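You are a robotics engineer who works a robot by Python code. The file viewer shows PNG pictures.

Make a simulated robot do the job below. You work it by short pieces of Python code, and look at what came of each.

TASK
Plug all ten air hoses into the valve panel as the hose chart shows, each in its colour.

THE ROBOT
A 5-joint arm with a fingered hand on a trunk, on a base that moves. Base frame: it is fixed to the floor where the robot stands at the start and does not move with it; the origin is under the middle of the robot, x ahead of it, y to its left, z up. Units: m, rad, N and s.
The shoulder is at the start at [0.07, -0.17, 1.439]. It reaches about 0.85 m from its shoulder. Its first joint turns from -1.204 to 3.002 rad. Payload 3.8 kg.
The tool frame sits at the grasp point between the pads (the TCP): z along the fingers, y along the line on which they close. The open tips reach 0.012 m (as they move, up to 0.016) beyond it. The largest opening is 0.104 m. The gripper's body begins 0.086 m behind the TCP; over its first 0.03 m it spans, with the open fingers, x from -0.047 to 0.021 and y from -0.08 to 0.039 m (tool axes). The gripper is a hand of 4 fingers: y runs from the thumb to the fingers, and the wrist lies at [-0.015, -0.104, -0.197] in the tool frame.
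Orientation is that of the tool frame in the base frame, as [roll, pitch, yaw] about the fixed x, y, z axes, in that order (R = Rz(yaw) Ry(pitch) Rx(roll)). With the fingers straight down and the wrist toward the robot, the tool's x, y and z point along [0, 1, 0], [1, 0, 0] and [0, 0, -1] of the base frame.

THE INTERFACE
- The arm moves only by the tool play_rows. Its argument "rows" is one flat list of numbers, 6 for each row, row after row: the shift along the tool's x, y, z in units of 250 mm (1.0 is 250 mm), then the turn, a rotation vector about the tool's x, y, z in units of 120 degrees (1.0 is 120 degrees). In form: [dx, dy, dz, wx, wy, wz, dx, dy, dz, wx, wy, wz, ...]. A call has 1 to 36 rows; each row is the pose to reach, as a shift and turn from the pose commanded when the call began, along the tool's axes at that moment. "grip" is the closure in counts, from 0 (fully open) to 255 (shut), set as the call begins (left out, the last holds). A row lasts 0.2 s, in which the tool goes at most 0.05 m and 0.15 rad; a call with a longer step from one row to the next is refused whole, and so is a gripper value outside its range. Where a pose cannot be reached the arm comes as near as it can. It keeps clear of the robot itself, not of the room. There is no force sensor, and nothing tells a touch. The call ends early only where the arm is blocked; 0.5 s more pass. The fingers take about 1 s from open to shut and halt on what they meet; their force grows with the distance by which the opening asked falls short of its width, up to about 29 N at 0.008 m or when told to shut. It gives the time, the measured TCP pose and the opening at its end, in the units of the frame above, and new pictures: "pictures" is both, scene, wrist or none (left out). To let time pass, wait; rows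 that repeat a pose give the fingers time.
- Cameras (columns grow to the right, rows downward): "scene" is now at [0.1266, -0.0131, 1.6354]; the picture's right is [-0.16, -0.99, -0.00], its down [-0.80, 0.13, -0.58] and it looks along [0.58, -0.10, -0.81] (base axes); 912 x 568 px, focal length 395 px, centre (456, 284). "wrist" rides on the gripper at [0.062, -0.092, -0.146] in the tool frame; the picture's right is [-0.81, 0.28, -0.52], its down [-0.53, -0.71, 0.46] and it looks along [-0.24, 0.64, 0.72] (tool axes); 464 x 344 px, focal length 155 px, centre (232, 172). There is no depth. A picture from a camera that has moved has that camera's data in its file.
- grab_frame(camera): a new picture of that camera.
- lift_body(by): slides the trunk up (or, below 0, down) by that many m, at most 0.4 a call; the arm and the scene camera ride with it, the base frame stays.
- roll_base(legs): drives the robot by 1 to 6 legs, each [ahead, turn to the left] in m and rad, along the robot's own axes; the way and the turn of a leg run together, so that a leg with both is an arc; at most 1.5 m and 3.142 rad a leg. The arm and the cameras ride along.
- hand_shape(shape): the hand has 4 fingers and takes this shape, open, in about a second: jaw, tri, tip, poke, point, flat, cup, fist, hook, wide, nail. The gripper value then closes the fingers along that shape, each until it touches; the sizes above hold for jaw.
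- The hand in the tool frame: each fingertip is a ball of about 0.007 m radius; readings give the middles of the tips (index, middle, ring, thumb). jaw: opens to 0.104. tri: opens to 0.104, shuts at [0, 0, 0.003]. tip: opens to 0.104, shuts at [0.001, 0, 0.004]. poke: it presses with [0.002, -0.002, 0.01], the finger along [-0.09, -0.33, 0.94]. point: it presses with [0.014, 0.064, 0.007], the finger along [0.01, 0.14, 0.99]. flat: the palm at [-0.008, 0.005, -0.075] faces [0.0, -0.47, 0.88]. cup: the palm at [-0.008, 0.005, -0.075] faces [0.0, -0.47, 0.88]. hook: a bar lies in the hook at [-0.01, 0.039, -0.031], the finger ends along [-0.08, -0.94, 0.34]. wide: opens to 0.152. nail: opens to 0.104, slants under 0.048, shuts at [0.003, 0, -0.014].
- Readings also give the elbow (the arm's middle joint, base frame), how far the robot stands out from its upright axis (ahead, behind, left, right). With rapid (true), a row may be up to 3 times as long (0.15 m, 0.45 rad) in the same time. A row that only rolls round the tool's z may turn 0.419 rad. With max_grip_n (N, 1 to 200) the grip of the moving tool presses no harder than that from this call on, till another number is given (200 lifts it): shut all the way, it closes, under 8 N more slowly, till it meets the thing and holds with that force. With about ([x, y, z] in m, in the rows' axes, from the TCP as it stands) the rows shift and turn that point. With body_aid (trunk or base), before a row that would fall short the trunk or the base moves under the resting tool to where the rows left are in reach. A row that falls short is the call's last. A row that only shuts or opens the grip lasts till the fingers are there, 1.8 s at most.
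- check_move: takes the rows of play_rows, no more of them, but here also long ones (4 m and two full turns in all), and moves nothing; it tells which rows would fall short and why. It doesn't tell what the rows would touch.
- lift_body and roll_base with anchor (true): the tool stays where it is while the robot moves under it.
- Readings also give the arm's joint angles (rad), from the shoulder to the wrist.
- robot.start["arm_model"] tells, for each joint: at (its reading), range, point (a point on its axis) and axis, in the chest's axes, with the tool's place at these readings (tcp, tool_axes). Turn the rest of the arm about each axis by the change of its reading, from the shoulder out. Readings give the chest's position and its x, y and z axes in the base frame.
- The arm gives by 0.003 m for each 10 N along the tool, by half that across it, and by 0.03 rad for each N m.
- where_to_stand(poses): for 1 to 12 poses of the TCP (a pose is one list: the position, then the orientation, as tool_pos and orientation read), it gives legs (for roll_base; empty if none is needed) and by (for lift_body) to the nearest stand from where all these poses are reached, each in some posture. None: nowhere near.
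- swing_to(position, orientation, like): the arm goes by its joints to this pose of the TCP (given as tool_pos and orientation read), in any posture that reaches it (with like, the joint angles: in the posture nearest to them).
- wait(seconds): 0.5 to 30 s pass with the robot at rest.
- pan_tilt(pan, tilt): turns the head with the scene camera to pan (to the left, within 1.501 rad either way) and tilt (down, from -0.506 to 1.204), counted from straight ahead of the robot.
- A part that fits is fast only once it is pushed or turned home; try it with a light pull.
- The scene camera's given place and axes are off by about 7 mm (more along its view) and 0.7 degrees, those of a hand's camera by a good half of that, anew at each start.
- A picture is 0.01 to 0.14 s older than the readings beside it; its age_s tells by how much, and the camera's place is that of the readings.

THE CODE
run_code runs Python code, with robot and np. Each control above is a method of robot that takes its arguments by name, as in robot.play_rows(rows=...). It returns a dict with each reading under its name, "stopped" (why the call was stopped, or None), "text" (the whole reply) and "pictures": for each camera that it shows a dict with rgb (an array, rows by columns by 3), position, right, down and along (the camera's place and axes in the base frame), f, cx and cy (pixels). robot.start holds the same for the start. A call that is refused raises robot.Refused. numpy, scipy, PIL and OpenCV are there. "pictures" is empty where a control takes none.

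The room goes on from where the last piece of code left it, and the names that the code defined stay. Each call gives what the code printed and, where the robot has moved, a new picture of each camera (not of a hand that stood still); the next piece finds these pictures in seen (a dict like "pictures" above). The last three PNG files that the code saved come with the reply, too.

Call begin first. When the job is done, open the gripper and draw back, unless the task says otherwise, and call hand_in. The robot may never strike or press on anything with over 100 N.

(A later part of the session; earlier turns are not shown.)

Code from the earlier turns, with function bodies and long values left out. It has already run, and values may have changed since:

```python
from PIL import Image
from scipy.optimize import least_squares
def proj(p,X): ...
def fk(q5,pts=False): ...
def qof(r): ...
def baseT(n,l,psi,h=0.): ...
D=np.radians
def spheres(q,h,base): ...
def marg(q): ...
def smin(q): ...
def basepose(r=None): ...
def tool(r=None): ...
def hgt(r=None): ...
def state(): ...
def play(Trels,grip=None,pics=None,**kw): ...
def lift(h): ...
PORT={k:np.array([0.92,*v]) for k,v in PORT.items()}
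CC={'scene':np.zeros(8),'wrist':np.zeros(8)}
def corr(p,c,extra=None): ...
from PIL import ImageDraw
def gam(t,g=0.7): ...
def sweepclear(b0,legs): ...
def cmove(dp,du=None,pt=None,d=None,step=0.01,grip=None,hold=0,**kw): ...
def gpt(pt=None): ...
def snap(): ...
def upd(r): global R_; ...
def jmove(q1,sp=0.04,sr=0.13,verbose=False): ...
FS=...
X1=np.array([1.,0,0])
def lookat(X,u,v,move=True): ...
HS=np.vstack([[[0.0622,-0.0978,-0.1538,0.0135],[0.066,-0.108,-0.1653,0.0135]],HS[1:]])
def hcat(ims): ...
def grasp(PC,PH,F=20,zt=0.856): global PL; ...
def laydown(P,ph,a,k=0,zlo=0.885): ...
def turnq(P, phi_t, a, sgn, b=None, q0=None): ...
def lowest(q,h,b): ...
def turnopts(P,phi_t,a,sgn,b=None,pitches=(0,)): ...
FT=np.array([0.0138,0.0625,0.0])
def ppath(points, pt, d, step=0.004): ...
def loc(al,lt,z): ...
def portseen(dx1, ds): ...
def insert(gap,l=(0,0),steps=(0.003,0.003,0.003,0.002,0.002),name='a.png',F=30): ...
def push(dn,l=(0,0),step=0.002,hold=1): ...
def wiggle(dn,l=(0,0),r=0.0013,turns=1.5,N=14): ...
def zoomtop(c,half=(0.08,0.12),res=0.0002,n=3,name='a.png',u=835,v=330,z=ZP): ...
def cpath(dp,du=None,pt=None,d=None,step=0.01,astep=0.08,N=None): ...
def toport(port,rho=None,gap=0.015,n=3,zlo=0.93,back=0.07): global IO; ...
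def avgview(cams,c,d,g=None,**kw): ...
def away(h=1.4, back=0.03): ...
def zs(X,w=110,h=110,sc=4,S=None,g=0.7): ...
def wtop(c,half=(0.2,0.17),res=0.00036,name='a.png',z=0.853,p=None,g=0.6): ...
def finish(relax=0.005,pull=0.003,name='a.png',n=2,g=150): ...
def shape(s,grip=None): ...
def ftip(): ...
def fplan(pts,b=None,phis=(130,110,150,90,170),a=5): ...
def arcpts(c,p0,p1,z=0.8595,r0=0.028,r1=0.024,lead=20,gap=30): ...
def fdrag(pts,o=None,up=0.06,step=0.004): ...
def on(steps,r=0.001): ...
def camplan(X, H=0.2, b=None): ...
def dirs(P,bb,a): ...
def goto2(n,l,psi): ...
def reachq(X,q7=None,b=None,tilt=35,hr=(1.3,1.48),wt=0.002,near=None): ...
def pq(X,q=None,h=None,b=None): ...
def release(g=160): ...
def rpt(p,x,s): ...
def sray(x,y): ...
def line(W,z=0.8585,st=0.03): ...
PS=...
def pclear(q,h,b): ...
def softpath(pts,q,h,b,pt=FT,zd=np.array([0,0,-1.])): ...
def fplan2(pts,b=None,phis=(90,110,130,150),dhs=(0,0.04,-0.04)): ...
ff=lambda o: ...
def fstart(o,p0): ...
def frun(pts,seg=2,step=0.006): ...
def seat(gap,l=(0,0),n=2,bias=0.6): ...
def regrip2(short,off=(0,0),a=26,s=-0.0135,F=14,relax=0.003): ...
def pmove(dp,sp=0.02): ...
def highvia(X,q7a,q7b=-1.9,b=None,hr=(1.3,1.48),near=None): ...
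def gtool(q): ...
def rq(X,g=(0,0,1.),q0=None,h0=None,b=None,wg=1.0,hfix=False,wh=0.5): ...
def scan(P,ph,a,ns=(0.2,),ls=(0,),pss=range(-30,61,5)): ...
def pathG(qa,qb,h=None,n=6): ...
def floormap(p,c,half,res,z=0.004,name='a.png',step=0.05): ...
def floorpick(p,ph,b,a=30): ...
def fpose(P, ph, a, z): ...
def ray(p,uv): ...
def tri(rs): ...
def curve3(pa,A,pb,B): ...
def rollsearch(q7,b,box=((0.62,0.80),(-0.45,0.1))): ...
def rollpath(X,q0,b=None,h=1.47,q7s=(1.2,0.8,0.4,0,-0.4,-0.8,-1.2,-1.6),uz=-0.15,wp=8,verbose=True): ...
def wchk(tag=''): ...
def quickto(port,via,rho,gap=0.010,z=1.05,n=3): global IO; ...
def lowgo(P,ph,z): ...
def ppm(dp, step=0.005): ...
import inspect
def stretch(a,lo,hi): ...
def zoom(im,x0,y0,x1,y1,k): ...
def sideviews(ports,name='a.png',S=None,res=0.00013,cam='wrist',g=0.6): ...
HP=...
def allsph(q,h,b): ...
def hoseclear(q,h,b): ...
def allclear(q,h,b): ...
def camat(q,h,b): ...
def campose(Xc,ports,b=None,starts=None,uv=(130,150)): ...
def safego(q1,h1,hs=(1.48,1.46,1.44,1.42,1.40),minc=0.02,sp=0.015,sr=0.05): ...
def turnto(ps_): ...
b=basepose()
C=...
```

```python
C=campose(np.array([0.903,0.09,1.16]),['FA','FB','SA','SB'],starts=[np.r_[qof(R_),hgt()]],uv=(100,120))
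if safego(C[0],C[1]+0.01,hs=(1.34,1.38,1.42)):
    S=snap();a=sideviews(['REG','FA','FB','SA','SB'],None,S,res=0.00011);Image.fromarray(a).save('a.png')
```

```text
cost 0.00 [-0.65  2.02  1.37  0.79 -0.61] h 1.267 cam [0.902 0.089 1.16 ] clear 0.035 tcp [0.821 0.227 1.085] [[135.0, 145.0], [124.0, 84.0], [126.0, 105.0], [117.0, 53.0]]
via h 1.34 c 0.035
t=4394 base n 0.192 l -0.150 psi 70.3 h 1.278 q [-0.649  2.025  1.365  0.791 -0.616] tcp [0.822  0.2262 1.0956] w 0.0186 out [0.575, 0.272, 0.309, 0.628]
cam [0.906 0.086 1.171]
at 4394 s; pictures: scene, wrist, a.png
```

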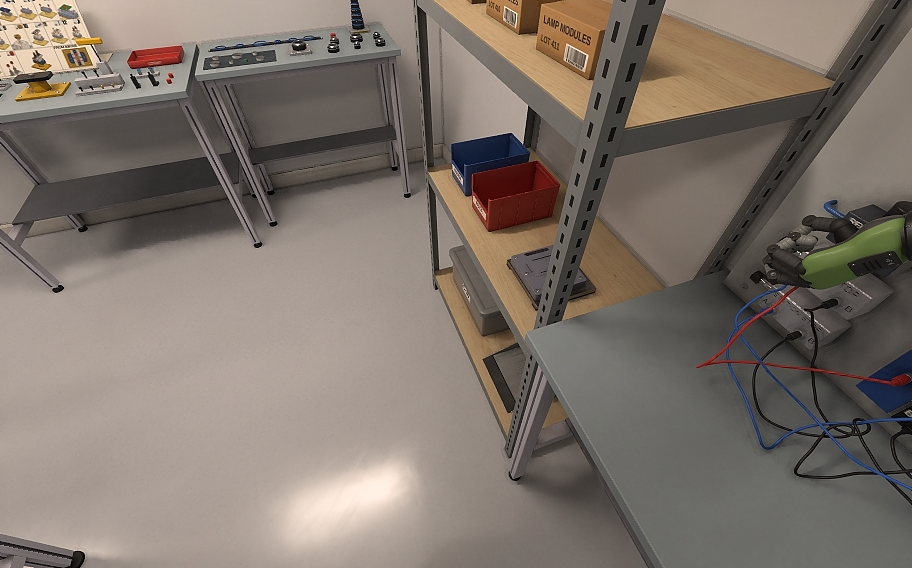

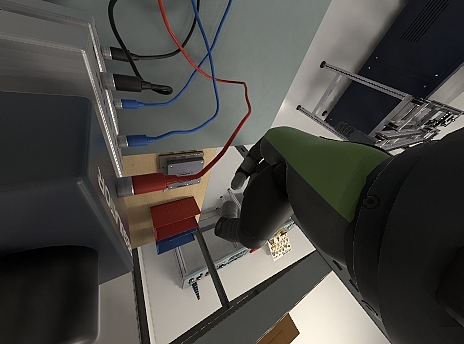

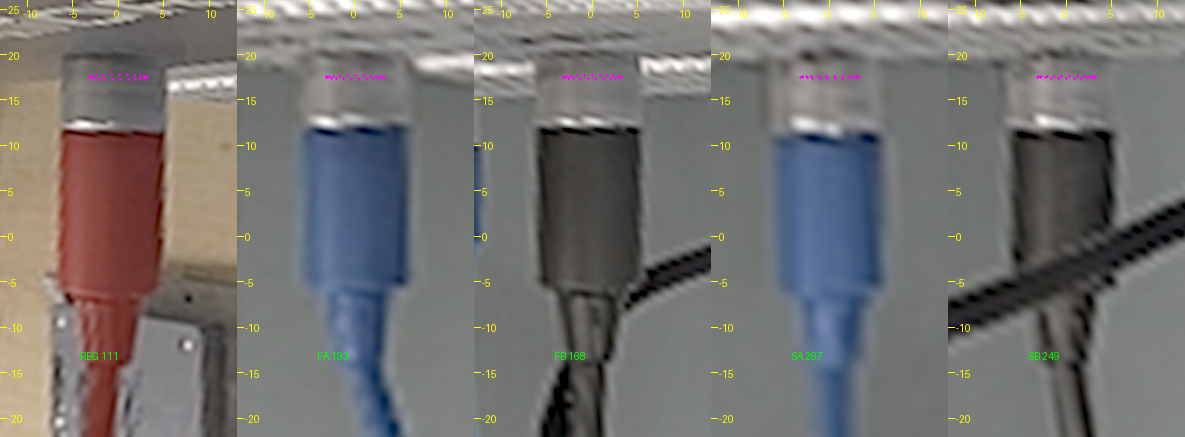

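```python
lift(1.44);turnto(45)
C=campose(np.array([0.80,-0.12,1.15]),['V1A','V1B','V2B','P'],starts=[np.r_[qof(R_),1.3],[-0.78,2.31,1.57,1.05,-0.87,1.285]],uv=(120,130))
if safego(*C,hs=(1.44,1.40)):
    SW1=snap();Image.fromarray(gam(zoom(SW1['wrist']['rgb'],0,0,260,260,4),0.7)).save('b.png')
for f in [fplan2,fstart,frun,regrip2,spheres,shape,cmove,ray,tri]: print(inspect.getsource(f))
print(FS)
```

```text
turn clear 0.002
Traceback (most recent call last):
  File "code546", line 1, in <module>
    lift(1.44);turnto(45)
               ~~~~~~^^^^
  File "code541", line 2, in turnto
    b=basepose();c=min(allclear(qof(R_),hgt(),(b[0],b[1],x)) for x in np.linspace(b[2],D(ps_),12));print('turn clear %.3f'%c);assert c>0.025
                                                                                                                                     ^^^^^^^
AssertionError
at 4397 s; pictures: scene, wrist
```

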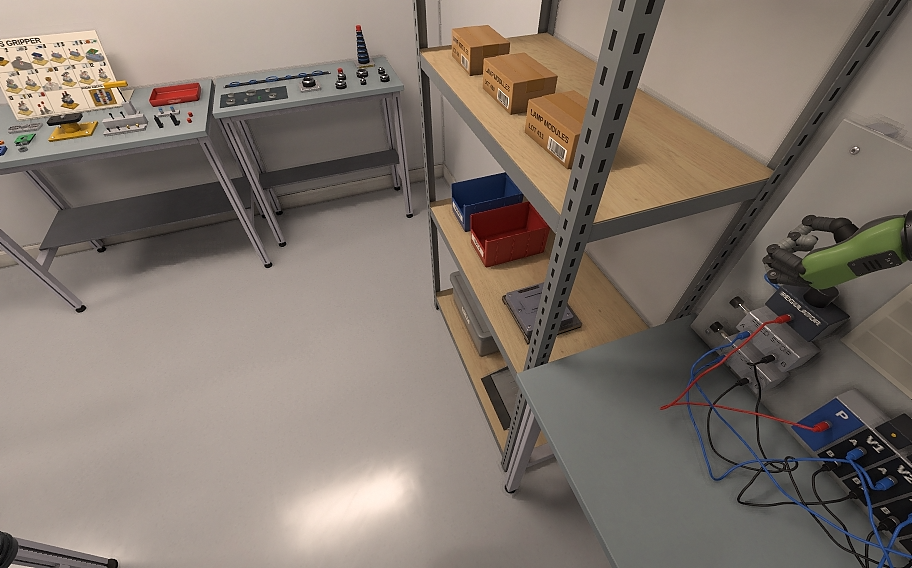

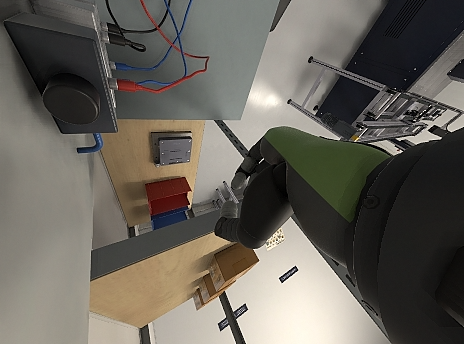

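```python
assert safego([-0.7,2.05,1.75,0.6,-0.7],1.42,hs=(1.44,1.42))
turnto(45)
C=campose(np.array([0.80,-0.12,1.15]),['V1A','V1B','V2B','P'],starts=[np.r_[qof(R_),1.3],[-0.78,2.31,1.57,1.05,-0.87,1.285]],uv=(120,130))
if safego(*C,hs=(1.42,1.44,1.40)):
    SW1=snap();Image.fromarray(gam(zoom(SW1['wrist']['rgb'],0,0,260,260,4),0.7)).save('b.png')
print(FS)
```

```text
via h 1.44 c 0.033
t=4400 base n 0.193 l -0.149 psi 70.3 h 1.417 q [-0.702  2.047  1.758  0.588 -0.703] tcp [0.6769 0.2217 1.1706] w 0.0186 out [0.53, 0.272, 0.309, 0.542]
turn clear 0.097
t=4402 base n 0.191 l -0.148 psi 45.1 h 1.419 q [-0.702  2.046  1.758  0.588 -0.703] tcp [ 0.7865 -0.0205  1.1714] w 0.0186 out [0.53, 0.272, 0.309, 0.541]
cost 0.01 [-0.53  2.12  2.01  0.24 -0.67] h 1.264 cam [ 0.8   -0.124  1.155] clear 0.035 tcp [0.77  0.033 1.081] [[57.0, 133.0], [70.0, 103.0], [25.0, 50.0], [96.0, 162.0]]
via h 1.42 c 0.035
t=4406 base n 0.190 l -0.150 psi 45.1 h 1.265 q [-0.534  2.119  2.005  0.237 -0.667] tcp [0.7696 0.0324 1.0814] w 0.0186 out [0.546, 0.272, 0.309, 0.536]
[[ 0.003  -0.012  -0.015   0.0075]
 [ 0.003  -0.025  -0.017   0.0075]
 [ 0.004  -0.039  -0.021   0.01  ]
 [ 0.005  -0.042  -0.04    0.01  ]
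 [ 0.005  -0.043  -0.055   0.012 ]
 [ 0.004   0.01   -0.014   0.007 ]
 [ 0.005   0.025  -0.016   0.008 ]
 [ 0.006   0.042  -0.037   0.008 ]
 [ 0.008   0.033  -0.06    0.009 ]
 [-0.009   0.002  -0.031   0.008 ]
 [-0.009   0.016  -0.031   0.008 ]
 [-0.009  -0.004  -0.047   0.007 ]
 [-0.009   0.03   -0.031   0.008 ]
 [-0.025   0.     -0.038   0.008 ]
 [-0.025   0.015  -0.037   0.008 ]
 [-0.025  -0.007  -0.055   0.007 ]
 [-0.026   0.028  -0.036   0.008 ]]
at 4406 s; pictures: scene, wrist, b.png
```

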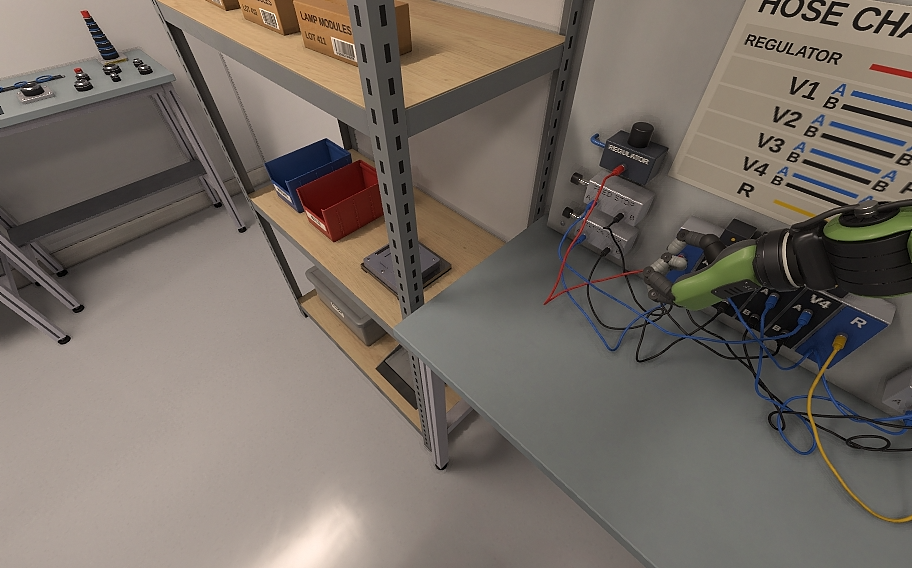

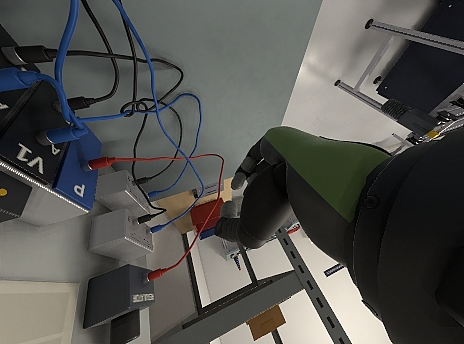

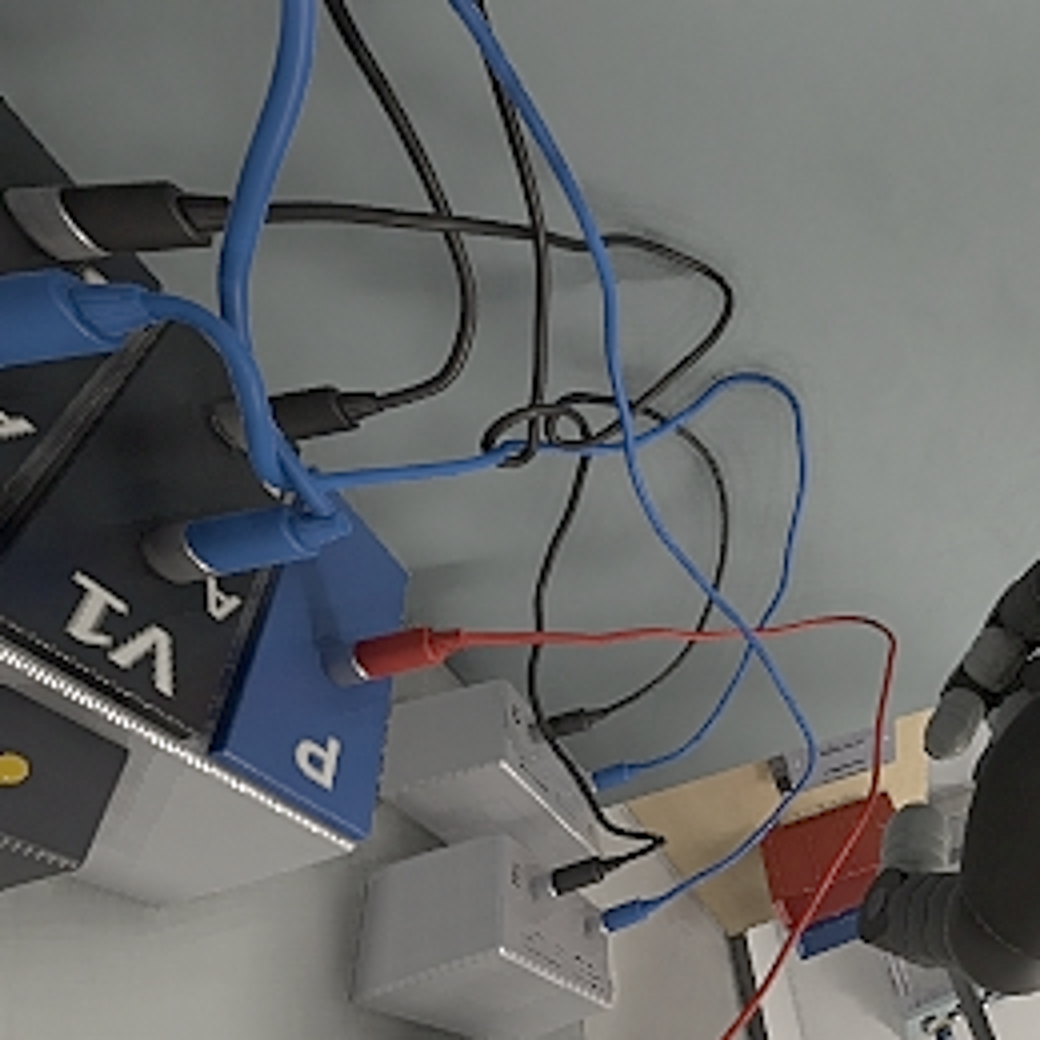

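```python
lift(1.42);assert safego([-0.8,1.9,2.0,0.2,-0.7],1.42,hs=(1.42,));turnto(22)
print(allclear(qof(R_),1.36,basepose()));lift(1.36)
lookat(PORT['V1B']-[0.06,0,0],456,284);SS1=snap();ps1=corr(SS1['scene'],CC['scene']);pw1=corr(SW1['wrist'],CC['wrist'])
def zgrid(p,x0,y0,x1,y1,k,g=0.7,pts=None,step=10):
    im=Image.fromarray(gam(zoom(p['rgb'],x0,y0,x1,y1,k),g));d=ImageDraw.Draw(im)
    for x in range(-(-x0//step)*step,x1,step): d.line([((x-x0+.5)*k,0),((x-x0+.5)*k,8)],fill=(255,255,0));d.text(((x-x0+.5)*k+2,8),str(x),fill=(255,255,0))
    for y in range(-(-y0//step)*step,y1,step): d.line([(0,(y-y0+.5)*k),(8,(y-y0+.5)*k)],fill=(255,255,0));d.text((10,(y-y0+.5)*k-5),str(y),fill=(255,255,0))
    if pts is not None:
        for u_,v_ in proj(p,pts): d.ellipse([(u_-x0+.5)*k-2,(v_-y0+.5)*k-2,(u_-x0+.5)*k+2,(v_-y0+.5)*k+2],fill=(255,0,255))
    return im
zgrid(ps1,390,220,580,360,6).save('a.png');print(ps1['position'])
```

```text
via h 1.42 c 0.087
t=4411 base n 0.192 l -0.150 psi 45.1 h 1.419 q [-0.799  1.899  1.995  0.211 -0.7  ] tcp [ 0.7339 -0.0397  1.1015] w 0.0186 out [0.474, 0.272, 0.309, 0.566]
turn clear 0.087
t=4413 base n 0.193 l -0.150 psi 22.1 h 1.419 q [-0.801  1.901  1.995  0.209 -0.7  ] tcp [ 0.7331 -0.2599  1.1005] w 0.0186 out [0.475, 0.272, 0.309, 0.564]
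0.03572562727414663
[ 0.3183 -0.1185  1.5643]
at 4415 s; pictures: scene, wrist, a.png
```

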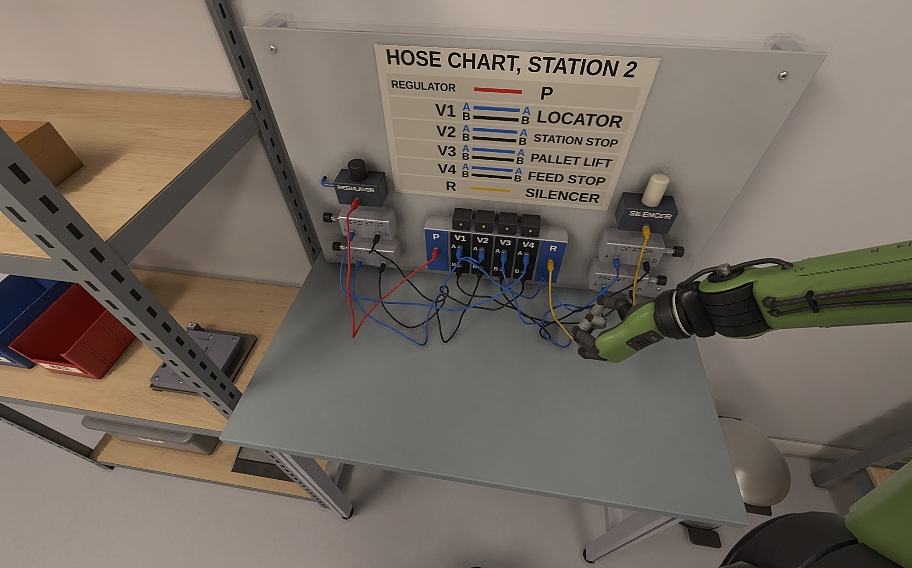

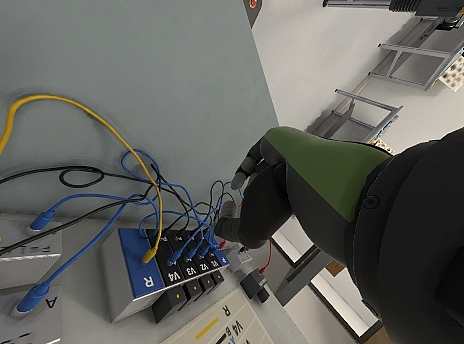

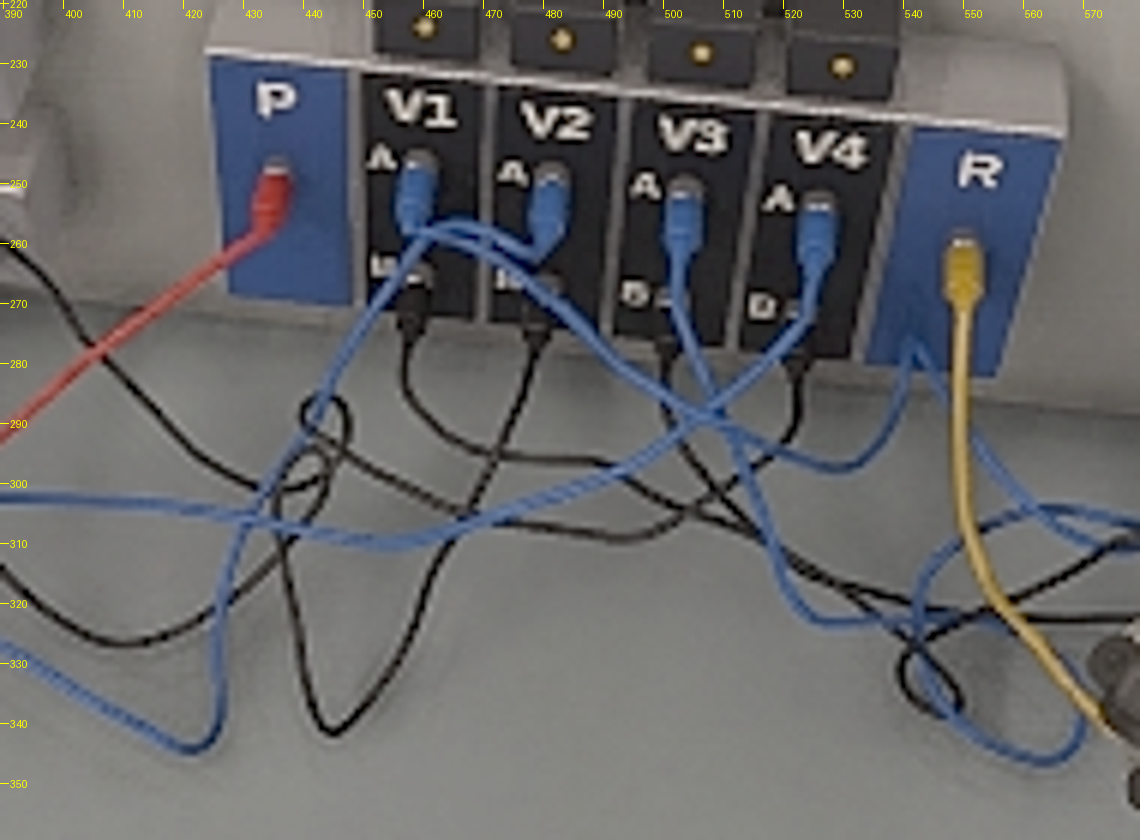

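```python
WC=dict(BL4=[(335,520),(290,460),(245,400),(232,300),(245,220),(285,100),(298,0)],
BL1=[(150,305),(210,325),(250,400),(270,470),(300,485),(400,472),(500,455),(600,450),(680,420),(740,378)],
BL2=[(460,0),(520,100),(575,195),(608,280),(615,380),(640,490),(700,580),(760,640)],
K1=[(482,0),(500,90),(535,210),(543,330),(530,455)],
K2=[(230,212),(350,215),(450,222),(560,240),(650,245),(728,298),(700,350),(620,425)],
K4=[(380,402),(440,385),(468,320),(455,240),(420,150),(335,0)],
RED=[(460,638),(600,637),(750,632),(880,625)])
SC=dict(BL4=[(415,235),(450,235),(500,258),(560,310),(640,375),(720,425),(790,460),(850,465)],
BL1=[(535,255),(500,238),(460,222),(425,240),(380,310),(330,380),(290,460),(245,520),(225,600),(215,720),(195,750)],
BL2=[(810,310),(760,370),(700,420),(620,470),(520,510),(420,543),(340,538),(250,520),(120,503),(0,497),(-150,490)],
K1=[(797,400),(780,450),(720,495),(640,538),(540,528),(450,508),(380,470),(310,425)],
K2=[(535,345),(510,420),(480,490),(445,555),(410,645),(370,710),(332,733),(305,670),(285,570)],
K4=[(405,345),(410,400),(450,440),(500,457),(600,463),(680,510),(760,540)],
RED=[(265,230),(180,290),(90,360),(0,435),(-220,690)])
def dens(P,n=12): P=np.array(P,float);return np.vstack([np.linspace(P[i],P[i+1],n,endpoint=False) for i in range(len(P)-1)]+[P[-1:]])
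H3={}
for k in WC:
    sc=dens(SC[k])/6+[389.5,219.5];out=[]
    for w_ in WC[k]:
        r1=ray(pw1,np.array(w_)/4-0.5);c=[]
        for s_ in sc:
            r2=ray(ps1,s_);X=tri([r1,r2]);c.append((np.linalg.norm(np.cross(X-r1[0],r1[1])),X))
        c=[x for x in c if 0.85<x[1][2]<1.02];e,X=min(c,key=lambda x:x[0]);out.append(X)
    H3[k]=np.array(out);print(k,np.round(out,3).tolist())
print(FT,HS)
```

```text
BL4 [[0.882, -0.034, 0.997], [0.883, -0.047, 0.996], [0.885, -0.057, 0.988], [0.876, -0.074, 0.985], [0.866, -0.086, 0.985], [0.848, -0.102, 0.988], [0.839, -0.113, 0.987]]
BL1 [[0.888, -0.075, 0.986], [0.876, -0.075, 0.999], [0.877, -0.064, 1.003], [0.894, -0.039, 0.982], [0.889, -0.037, 0.987], [0.875, -0.028, 0.973], [0.862, -0.005, 0.931], [0.833, 0.004, 0.921], [0.803, 0.022, 0.875], [0.771, 0.021, 0.85]]
BL2 [[0.819, -0.11, 0.957], [0.816, -0.094, 0.948], [0.812, -0.073, 0.935], [0.811, -0.048, 0.917], [0.821, -0.01, 0.902], [0.828, 0.04, 0.896], [0.816, 0.085, 0.909], [0.797, 0.113, 0.931]]
K1 [[0.818, -0.108, 0.926], [0.821, -0.091, 0.92], [0.824, -0.067, 0.92], [0.835, -0.037, 0.92], [0.855, -0.001, 0.923]]
K2 [[0.881, -0.078, 0.947], [0.861, -0.075, 0.943], [0.842, -0.071, 0.938], [0.817, -0.071, 0.958], [0.796, -0.053, 0.91], [0.771, -0.019, 0.866], [0.788, -0.008, 0.882], [0.824, 0.009, 0.883]]
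K4 [[0.881, -0.032, 0.941], [0.863, -0.035, 0.943], [0.85, -0.047, 0.934], [0.845, -0.065, 0.93], [0.843, -0.083, 0.931], [0.846, -0.108, 0.928]]
RED [[0.883, 0.017, 0.989], [0.86, 0.072, 0.944], [0.8, 0.125, 0.912], [0.725, 0.154, 0.907]]
[0.0138 0.0625 0.    ] [[ 0.0622 -0.0978 -0.1538  0.0135]
 [ 0.066  -0.108  -0.1653  0.0135]
 [ 0.03   -0.09   -0.16    0.016 ]
 [-0.015  -0.0714 -0.153   0.04  ]
 [-0.015  -0.1045 -0.197   0.05  ]
 [-0.012  -0.035  -0.115   0.032 ]
 [-0.012   0.008  -0.098   0.027 ]
 [ 0.005  -0.04   -0.075   0.018 ]]
at 4415 s; pictures: none, as the robot has not moved
```

```python
print(PS)
HC=np.vstack([dens(H3[k],4) for k in H3 if k!='K4']+[HP[:8],np.linspace([0.88,-0.22,0.987],[0.80,-0.23,0.90],6),np.linspace([0.88,-0.124,0.997],[0.82,-0.13,0.93],5),np.linspace([0.88,-0.17,0.997],[0.82,-0.11,0.957],5),np.linspace([0.84,-0.113,0.987],[0.86,-0.2,0.95],5)])
FD=np.array([0.01,0.14,0.99]);FD/=np.linalg.norm(FD)
def psph(q,h,b):
    T=baseT(*b,h)@fk(q);return np.vstack([np.c_[PS[:,:3]@T[:3,:3].T+T[:3,3],PS[:,3]],spheres(q,h,b)]),T
def pressopt(X,n_,l_,cloud,s0=None,psfix=None,wd=3.0):
    out=[]
    def f(x):
        q=x[:5];h=x[5];b=(n_,l_,x[6] if psfix is None else psfix);S,T=psph(q,h,b)
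        hc=(np.linalg.norm(S[1:,None,:3]-cloud[None],axis=2)-S[1:,3:4]-0.002).min()
        return np.r_[((T@np.r_[FT,1])[:3]-X)*200,wd*(T[:3,:3]@FD-X1),15*max(0,0.2-marg(q)),15*max(0,0.07-smin(q)),100*max(0,0.015-pclear(q,h,b)),60*max(0,0.012-hc),0.01*x[6]]
    for s in s0 or [[-0.9,2.2,1.6,0.3,q7,1.25,p_] for q7 in (-2.5,-1.2,0,1.2) for p_ in (0.0,0.4)]:
        r=least_squares(f,s,bounds=([-4]*5+[1.09,-0.6],[4]*5+[1.47,1.3]),max_nfev=60);out.append((r.cost,r.x))
    out.sort(key=lambda o:o[0]);res=[]
    for c,x in out[:3]:
        q=x[:5];h=x[5];b=(n_,l_,x[6] if psfix is None else psfix);S,T=psph(q,h,b);hc=(np.linalg.norm(S[1:,None,:3]-cloud[None],axis=2)-S[1:,3:4]-0.002).min()
        print('n %.2f l %.2f cost %.2f'%(n_,l_,c),np.round(q,2),'h %.3f psi %.0f'%(h,np.degrees(b[2])),'dir',np.round(T[:3,:3]@FD,2),'hose %.3f box %.3f m %.2f s %.3f'%(hc,pclear(q,h,b),marg(q),smin(q)),'cam',np.round(camat(q,h,b)['position'],2));res.append((q,h,b))
    return res
XB=PORT['V1B']+[-0.042,0,0.003]
b=basepose();r1=pressopt(XB,b[0],b[1],HC)
```

```text
[[ 0.0138  0.0625  0.      0.007 ]
 [ 0.012   0.059  -0.025   0.008 ]
 [ 0.01    0.053  -0.05    0.009 ]
 [ 0.008   0.042  -0.08    0.012 ]
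 [ 0.018   0.032  -0.027   0.009 ]
 [ 0.015   0.     -0.04    0.012 ]
 [-0.009   0.016  -0.031   0.008 ]
 [-0.009   0.03   -0.031   0.008 ]
 [-0.025   0.015  -0.037   0.008 ]
 [-0.026   0.028  -0.036   0.008 ]]
n 0.19 l -0.15 cost 0.05 [-0.56  2.37  2.25 -1.01  0.34] h 1.090 psi 41 dir [ 1.    0.04 -0.04] hose 0.012 box 0.024 m 0.20 s 0.051 cam [ 0.72 -0.17  0.99]
n 0.19 l -0.15 cost 0.05 [-0.56  2.37  2.25 -1.01  0.34] h 1.090 psi 41 dir [ 1.    0.04 -0.04] hose 0.012 box 0.024 m 0.20 s 0.051 cam [ 0.72 -0.17  0.99]
n 0.19 l -0.15 cost 0.05 [-0.56  2.37  2.25 -1.01  0.34] h 1.090 psi 41 dir [ 1.    0.04 -0.04] hose 0.012 box 0.024 m 0.20 s 0.051 cam [ 0.72 -0.17  0.99]
at 4415 s; pictures: none, as the robot has not moved
```

```python
s0=[[-0.56,2.37,2.25,-1.01,0.34,1.1,0.7],[-0.56,2.2,2.0,-0.9,0.0,1.15,0.6],[-0.7,2.2,2.0,-0.8,-0.8,1.2,0.5]]
RR={}
for n_,l_ in ((0.14,-0.17),(0.10,-0.19),(0.06,-0.20),(0.10,-0.15)):
    RR[(n_,l_)]=pressopt(XB,n_,l_,HC,s0)
```

```text
n 0.14 l -0.17 cost 0.03 [-0.6   2.34  2.07 -0.89  0.34] h 1.090 psi 43 dir [ 1.    0.04 -0.03] hose 0.012 box 0.024 m 0.22 s 0.056 cam [ 0.72 -0.17  0.99]
n 0.14 l -0.17 cost 0.03 [-0.6   2.34  2.07 -0.89  0.34] h 1.090 psi 43 dir [ 1.    0.04 -0.03] hose 0.012 box 0.024 m 0.22 s 0.056 cam [ 0.72 -0.17  0.99]
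n 0.14 l -0.17 cost 0.03 [-0.6   2.34  2.07 -0.89  0.34] h 1.090 psi 43 dir [ 1.    0.04 -0.03] hose 0.012 box 0.024 m 0.22 s 0.056 cam [ 0.72 -0.17  0.99]
n 0.10 l -0.19 cost 0.02 [-0.64  2.31  1.92 -0.79  0.34] h 1.090 psi 47 dir [ 1.    0.04 -0.03] hose 0.011 box 0.024 m 0.26 s 0.060 cam [ 0.72 -0.17  0.99]
n 0.10 l -0.19 cost 0.02 [-0.64  2.32  1.91 -0.79  0.35] h 1.090 psi 46 dir [ 1.    0.04 -0.03] hose 0.011 box 0.024 m 0.25 s 0.060 cam [ 0.72 -0.17  0.99]
n 0.10 l -0.19 cost 0.02 [-0.65  2.33  1.91 -0.79  0.36] h 1.090 psi 46 dir [ 1.    0.04 -0.03] hose 0.012 box 0.024 m 0.23 s 0.060 cam [ 0.72 -0.17  0.99]
n 0.06 l -0.20 cost 0.01 [-0.67  2.28  1.76 -0.69  0.32] h 1.090 psi 49 dir [ 1.    0.04 -0.02] hose 0.011 box 0.024 m 0.29 s 0.063 cam [ 0.72 -0.17  0.99]
n 0.06 l -0.20 cost 0.01 [-0.67  2.28  1.76 -0.69  0.32] h 1.090 psi 49 dir [ 1.    0.04 -0.02] hose 0.011 box 0.024 m 0.29 s 0.063 cam [ 0.72 -0.17  0.99]
n 0.06 l -0.20 cost 0.01 [-0.67  2.28  1.76 -0.69  0.32] h 1.090 psi 49 dir [ 1.    0.04 -0.02] hose 0.011 box 0.024 m 0.29 s 0.063 cam [ 0.72 -0.17  0.99]
n 0.10 l -0.15 cost 0.01 [-0.62  2.3   1.94 -0.78  0.27] h 1.090 psi 43 dir [ 1.    0.02 -0.02] hose 0.012 box 0.024 m 0.27 s 0.062 cam [ 0.72 -0.16  1.  ]
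n 0.10 l -0.15 cost 0.01 [-0.62  2.3   1.94 -0.78  0.27] h 1.090 psi 43 dir [ 1.    0.02 -0.02] hose 0.012 box 0.024 m 0.27 s 0.062 cam [ 0.72 -0.16  1.  ]
n 0.10 l -0.15 cost 0.01 [-0.62  2.3   1.94 -0.78  0.27] h 1.090 psi 43 dir [ 1.    0.02 -0.02] hose 0.012 box 0.024 m 0.27 s 0.062 cam [ 0.72 -0.16  1.  ]
at 4415 s; pictures: none, as the robot has not moved
```

```python
lift(1.42);b=basepose();print(sweepclear(b,[[-0.08,0],[0,D(44)-b[2]]]))
assert sweepclear(b,[[-0.08,0],[0,D(44)-b[2]]])>0.03
upd(robot.roll_base(legs=[[-0.08,0.0]]));b=basepose();turnto(44);shape('point');print(R_['fingertips'],R_['width'])
b=basepose()
def fik(X,q0,h0,b,d=X1,wd=3.0,hfix=False):
    def f(x):
        q=x[:5];h=h0 if hfix else x[5];T=baseT(*b,h)@fk(q)
        return np.r_[((T@np.r_[FT,1])[:3]-X)*300,wd*(T[:3,:3]@FD-d),15*max(0,0.15-marg(q)),0.3*(q-q0),1.0*(x[5]-h0)]
    r=least_squares(f,np.r_[q0,np.clip(h0,1.0701,1.479)],bounds=([-4]*5+[1.07],[4]*5+[1.48]));q=r.x[:5];h=h0 if hfix else r.x[5]
    return q,h
def pinfo(q,h,b,cloud):
    S,T=psph(q,h,b);hc=(np.linalg.norm(S[:,None,:3]-cloud[None],axis=2)-S[:,3:4]-0.002)
    print(np.round(q,2),'h %.3f'%h,'tip',np.round((T@np.r_[FT,1])[:3],3),'dir',np.round(T[:3,:3]@FD,2),'hose %.3f (sph %d) box %.3f m %.2f s %.3f'%(hc.min(),np.unravel_index(hc.argmin(),hc.shape)[0],pclear(q,h,b),marg(q),smin(q)))
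qP,hP,_=pressopt(XB,b[0],b[1],HC,s0,psfix=b[2])[0]
for back,up in ((0.02,0.003),(0.04,0.012),(0.06,0.02),(0.08,0.03)):
    q,h=fik(XB+[-back,0,up],qP,hP+up,b,hfix=True);pinfo(q,h,b,HC)
```

```text
0.1541356030378686
turn clear 0.203
t=4420 base n 0.119 l -0.180 psi 44.2 h 1.419 q [-0.799  1.901  1.997  0.209 -0.7  ] tcp [ 0.6635 -0.0787  1.1022] w 0.0186 out [0.474, 0.272, 0.309, 0.566]
[[0.015, 0.0672, -0.0015], [-0.0103, -0.0072, -0.0545], [-0.024, -0.0098, -0.0567], [0.0192, 0.0324, -0.0286]] 0.0
n 0.12 l -0.18 cost 0.03 [-0.64  2.37  1.99 -0.84  0.37] h 1.090 psi 44 dir [ 1.    0.04 -0.03] hose 0.012 box 0.024 m 0.20 s 0.058 cam [ 0.72 -0.17  0.99]
n 0.12 l -0.18 cost 0.03 [-0.64  2.37  1.99 -0.84  0.37] h 1.090 psi 44 dir [ 1.    0.04 -0.03] hose 0.012 box 0.024 m 0.20 s 0.058 cam [ 0.72 -0.17  0.99]
n 0.12 l -0.18 cost 0.03 [-0.64  2.37  1.99 -0.84  0.37] h 1.090 psi 44 dir [ 1.    0.04 -0.03] hose 0.012 box 0.024 m 0.20 s 0.058 cam [ 0.72 -0.17  0.99]
[-0.65  2.38  2.08 -0.98  0.42] h 1.093 tip [ 0.853 -0.032  0.95 ] dir [ 1.  0. -0.] hose 0.005 (sph 4) box 0.044 m 0.18 s 0.049
[-0.63  2.38  2.15 -1.05  0.43] h 1.102 tip [ 0.833 -0.032  0.959] dir [ 1.  0. -0.] hose 0.013 (sph 4) box 0.065 m 0.19 s 0.046
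[-0.62  2.38  2.23 -1.12  0.44] h 1.110 tip [ 0.813 -0.032  0.967] dir [ 1.    0.01 -0.  ] hose 0.031 (sph 0) box 0.086 m 0.19 s 0.044
[-0.61  2.39  2.3  -1.18  0.45] h 1.120 tip [ 0.793 -0.032  0.977] dir [ 1.    0.01 -0.  ] hose 0.040 (sph 0) box 0.105 m 0.18 s 0.041
at 4421 s; pictures: scene, wrist
```

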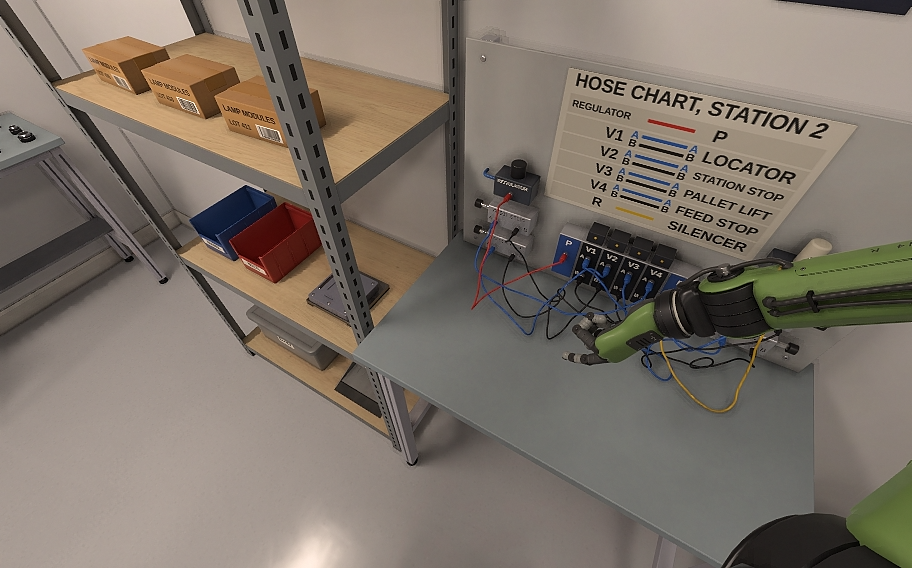

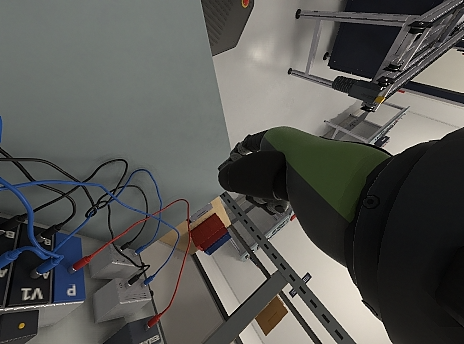

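```python
for g_ in (128,255):
    play([np.eye(4)]*2,grip=g_,max_grip_n=200);print(g_,R_['fingertips'],R_['width'])
for k in range(3):
    upd(robot.wait(seconds=0.5));print(R_['fingertips'][0])
S=snap();pw=corr(S['wrist'],CC['wrist']);T=tool();zgrid(pw,190,110,300,210,8,pts=[(T@np.r_[FT,1])[:3]]).save('a.png')
```

```text
128 [[0.0144, 0.0635, 0.0], [-0.01, -0.0079, -0.0571], [-0.0257, -0.0084, -0.0618], [0.0181, 0.0305, -0.0269]] 0.0
255 [[0.0144, 0.0635, 0.0], [-0.01, -0.0079, -0.0571], [-0.0257, -0.0084, -0.0618], [0.0181, 0.0305, -0.0269]] 0.0
[0.0144, 0.0635, 0.0]
[0.0144, 0.0635, 0.0]
[0.0144, 0.0635, 0.0]
at 4429 s; pictures: scene, wrist, a.png
```

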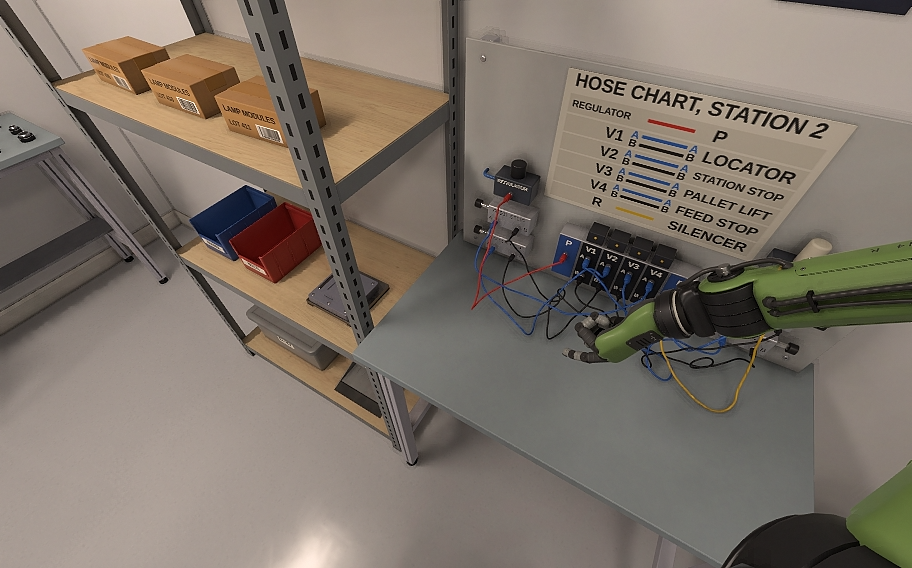

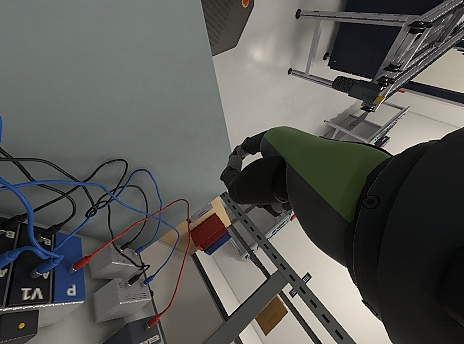

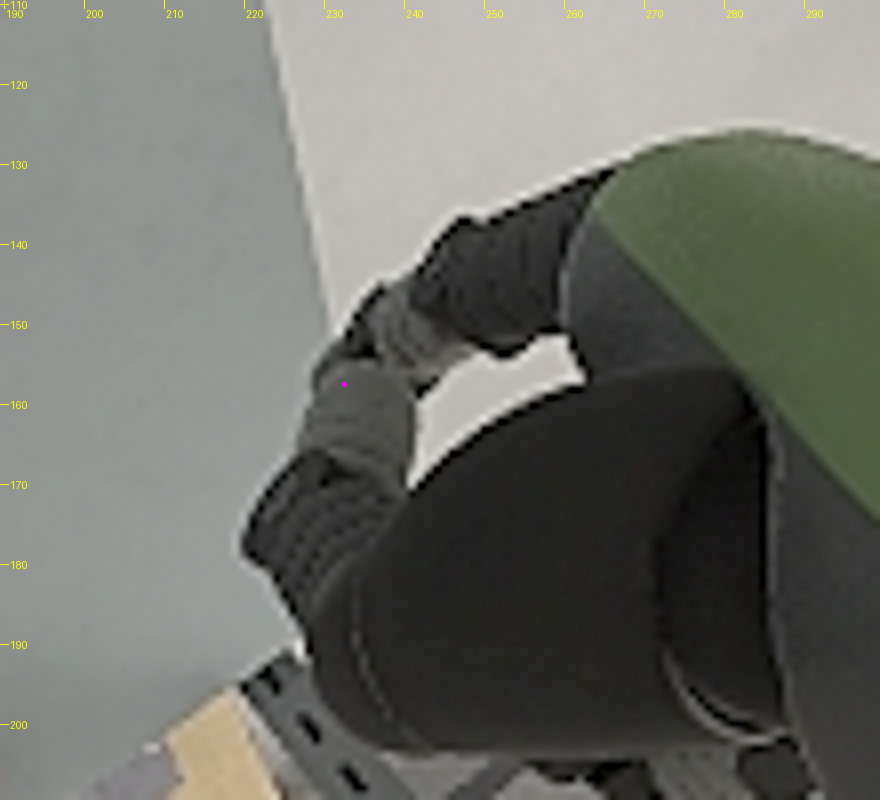

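```python
shape('poke');print(R_['fingertips']);play([np.eye(4)]*2,grip=255);print(R_['fingertips'])
S=snap();pw=corr(S['wrist'],CC['wrist']);T=tool();a=zgrid(pw,170,110,310,250,5,pts=[(T@np.r_[R_['fingertips'][0],1])[:3]])
lookat(gpt(),800,300);S=snap();ps=corr(S['scene'],CC['scene']);u_,v_=proj(ps,gpt()).astype(int)
hcat([np.array(a),np.array(zgrid(ps,u_-50,v_-70,min(912,u_+100),v_+70,5))]).save('a.png')
```

```text
[[0.0028, 0.0037, 0.0034], [-0.0084, -0.004, -0.0409], [-0.0248, -0.0069, -0.0505], [0.01, 0.001, -0.0388]]
[[0.0025, -0.0003, 0.0029], [-0.009, -0.0041, -0.047], [-0.0248, -0.0064, -0.0553], [0.0061, -0.0032, -0.0409]]
at 4433 s; pictures: scene, wrist, a.png
```

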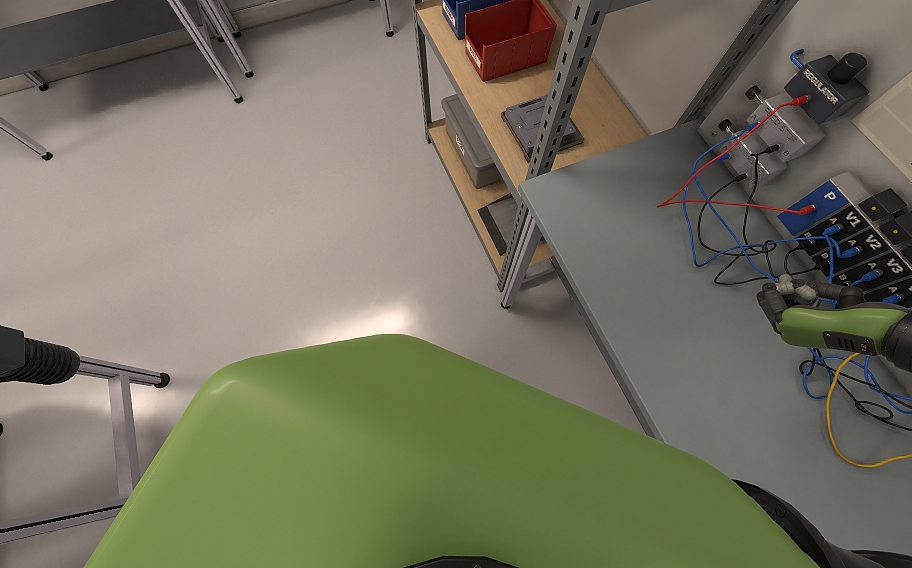

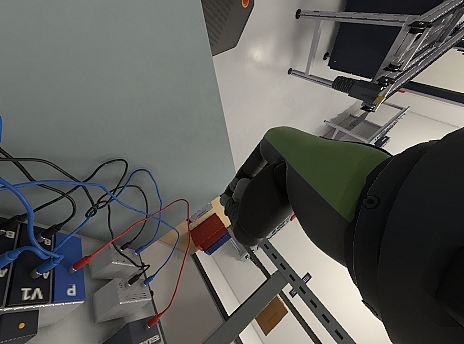

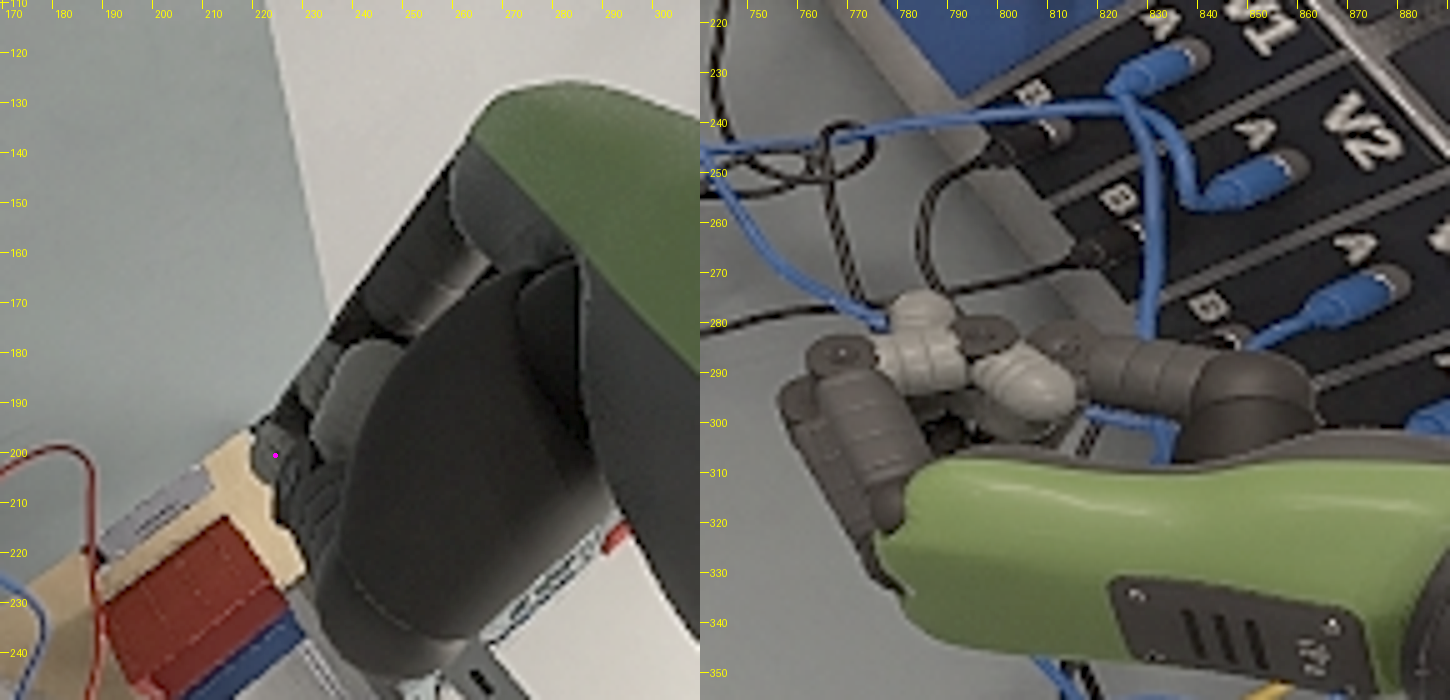

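```python
PS_point=PS.copy();FT_point=FT.copy();FD_point=FD.copy()
FT=np.array([0.0022,-0.0003,0.003]);FD=np.array([-0.09,-0.33,0.94]);FD/=np.linalg.norm(FD)
PS=np.array([np.r_[FT,0.007],np.r_[FT-0.018*FD,0.008],np.r_[FT-0.04*FD,0.008],[0.008,0.022,-0.06,0.009],[0.008,0.028,-0.08,0.012],[0.008,-0.005,-0.04,0.008],[0.01,-0.022,-0.036,0.011],[0.008,-0.038,-0.058,0.013],[-0.009,0.01,-0.03,0.008],[-0.009,0.03,-0.031,0.008],[-0.025,0.012,-0.037,0.008],[-0.026,0.028,-0.036,0.008],[-0.04,0.02,-0.045,0.008]])
b=basepose()
r2=pressopt(XB,b[0],b[1],HC,[[-0.6,2.2,1.9,q6,q7,1.2,p_] for q6 in(-0.4,0.3) for q7 in (-2,-1,0,0.8) for p_ in (0.5,)],wd=2.0)
r3=pressopt(XB,b[0],b[1],HC,[[-0.6,2.2,1.9,q6,q7,1.2,0.77] for q6 in(-0.4,0.3) for q7 in (-1.5,0)],psfix=b[2],wd=2.0)
```

```text
n 0.12 l -0.18 cost 0.00 [-0.65  2.37  1.74 -0.16  0.34] h 1.093 psi 45 dir [1.   0.01 0.  ] hose 0.011 box 0.016 m 0.20 s 0.098 cam [ 0.76 -0.16  1.01]
n 0.12 l -0.18 cost 0.00 [-0.66  2.37  1.74 -0.16  0.34] h 1.097 psi 45 dir [1.   0.01 0.  ] hose 0.011 box 0.016 m 0.20 s 0.098 cam [ 0.76 -0.16  1.01]
n 0.12 l -0.18 cost 0.00 [-0.66  2.37  1.74 -0.16  0.34] h 1.097 psi 45 dir [1.   0.01 0.  ] hose 0.011 box 0.016 m 0.20 s 0.099 cam [ 0.76 -0.16  1.01]
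n 0.12 l -0.18 cost 0.20 [-0.66  2.4   1.68  0.    0.18] h 1.090 psi 44 dir [0.98 0.18 0.02] hose 0.010 box 0.016 m 0.17 s 0.091 cam [ 0.78 -0.17  1.02]
n 0.12 l -0.18 cost 0.20 [-0.66  2.4   1.68  0.    0.18] h 1.090 psi 44 dir [0.98 0.18 0.02] hose 0.010 box 0.016 m 0.17 s 0.091 cam [ 0.78 -0.17  1.02]
n 0.12 l -0.18 cost 0.20 [-0.66  2.4   1.68  0.    0.18] h 1.090 psi 44 dir [0.98 0.18 0.02] hose 0.010 box 0.016 m 0.17 s 0.091 cam [ 0.78 -0.17  1.02]
at 4433 s; pictures: none, as the robot has not moved
```

```python
qP,hP,_=r2[1];b=basepose()
qP,hP=fik(XB,qP,hP,b);pinfo(qP,hP,b,HC)
for back,up in ((0.02,0.003),(0.04,0.012),(0.06,0.02)):
    q,h=fik(XB+[-back,0,up],qP,hP+up,b,hfix=True);pinfo(q,h,b,HC)
qS,hS=q,h
def pall(q,h,b,cloud):
    S,T=psph(q,h,b);return min((np.linalg.norm(S[:,None,:3]-cloud[None],axis=2)-S[:,3:4]-0.002).min(),pclear(q,h,b))
q0=qof(R_)
print([round(pall(q0+(qS-q0)*t,1.40,b,HC),3) for t in np.linspace(0,1,8)],[round(pall(qS,x,b,HC),3) for x in np.linspace(1.4,hS,8)])
assert min(pall(q0+(qS-q0)*t,1.40,b,HC) for t in np.linspace(0,1,20))>0.03 and min(pall(qS,x,b,HC) for x in np.linspace(1.4,hS,30))>0.015
lift(1.40);assert jmove(qS,sp=0.02,sr=0.07);lift(hS+0.05);state();print(ftip())
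lookat(PORT['V1B']-[0.04,0,0],700,284)
```

```text
[-0.64  2.42  1.73 -0.13  0.39] h 1.077 tip [ 0.873 -0.032  0.947] dir [1. 0. 0.] hose 0.008 (sph 0) box 0.016 m 0.15 s 0.093
[-0.6   2.38  1.83 -0.2   0.38] h 1.080 tip [ 0.853 -0.032  0.95 ] dir [ 1.  0. -0.] hose 0.003 (sph 6) box 0.036 m 0.18 s 0.098
[-0.56  2.35  1.91 -0.27  0.37] h 1.089 tip [ 0.833 -0.032  0.959] dir [ 1.  0. -0.] hose 0.012 (sph 6) box 0.058 m 0.22 s 0.099
[-0.52  2.31  2.   -0.34  0.36] h 1.097 tip [ 0.813 -0.032  0.967] dir [ 1.  0. -0.] hose 0.030 (sph 6) box 0.079 m 0.25 s 0.093
[np.float64(0.187), np.float64(0.178), np.float64(0.176), np.float64(0.183), np.float64(0.193), 0.193, 0.177, 0.164] [0.164, 0.164, 0.161, 0.135, np.float64(0.108), np.float64(0.078), np.float64(0.056), np.float64(0.03)]
t=4440 base n 0.119 l -0.179 psi 44.1 h 1.148 q [-0.529  2.314  2.    -0.339  0.358] tcp [ 0.8106 -0.0323  1.0171] w 0.0 out [0.611, 0.272, 0.309, 0.496]
[ 0.8137 -0.0337  1.0136]
at 4442 s; pictures: scene, wrist
```

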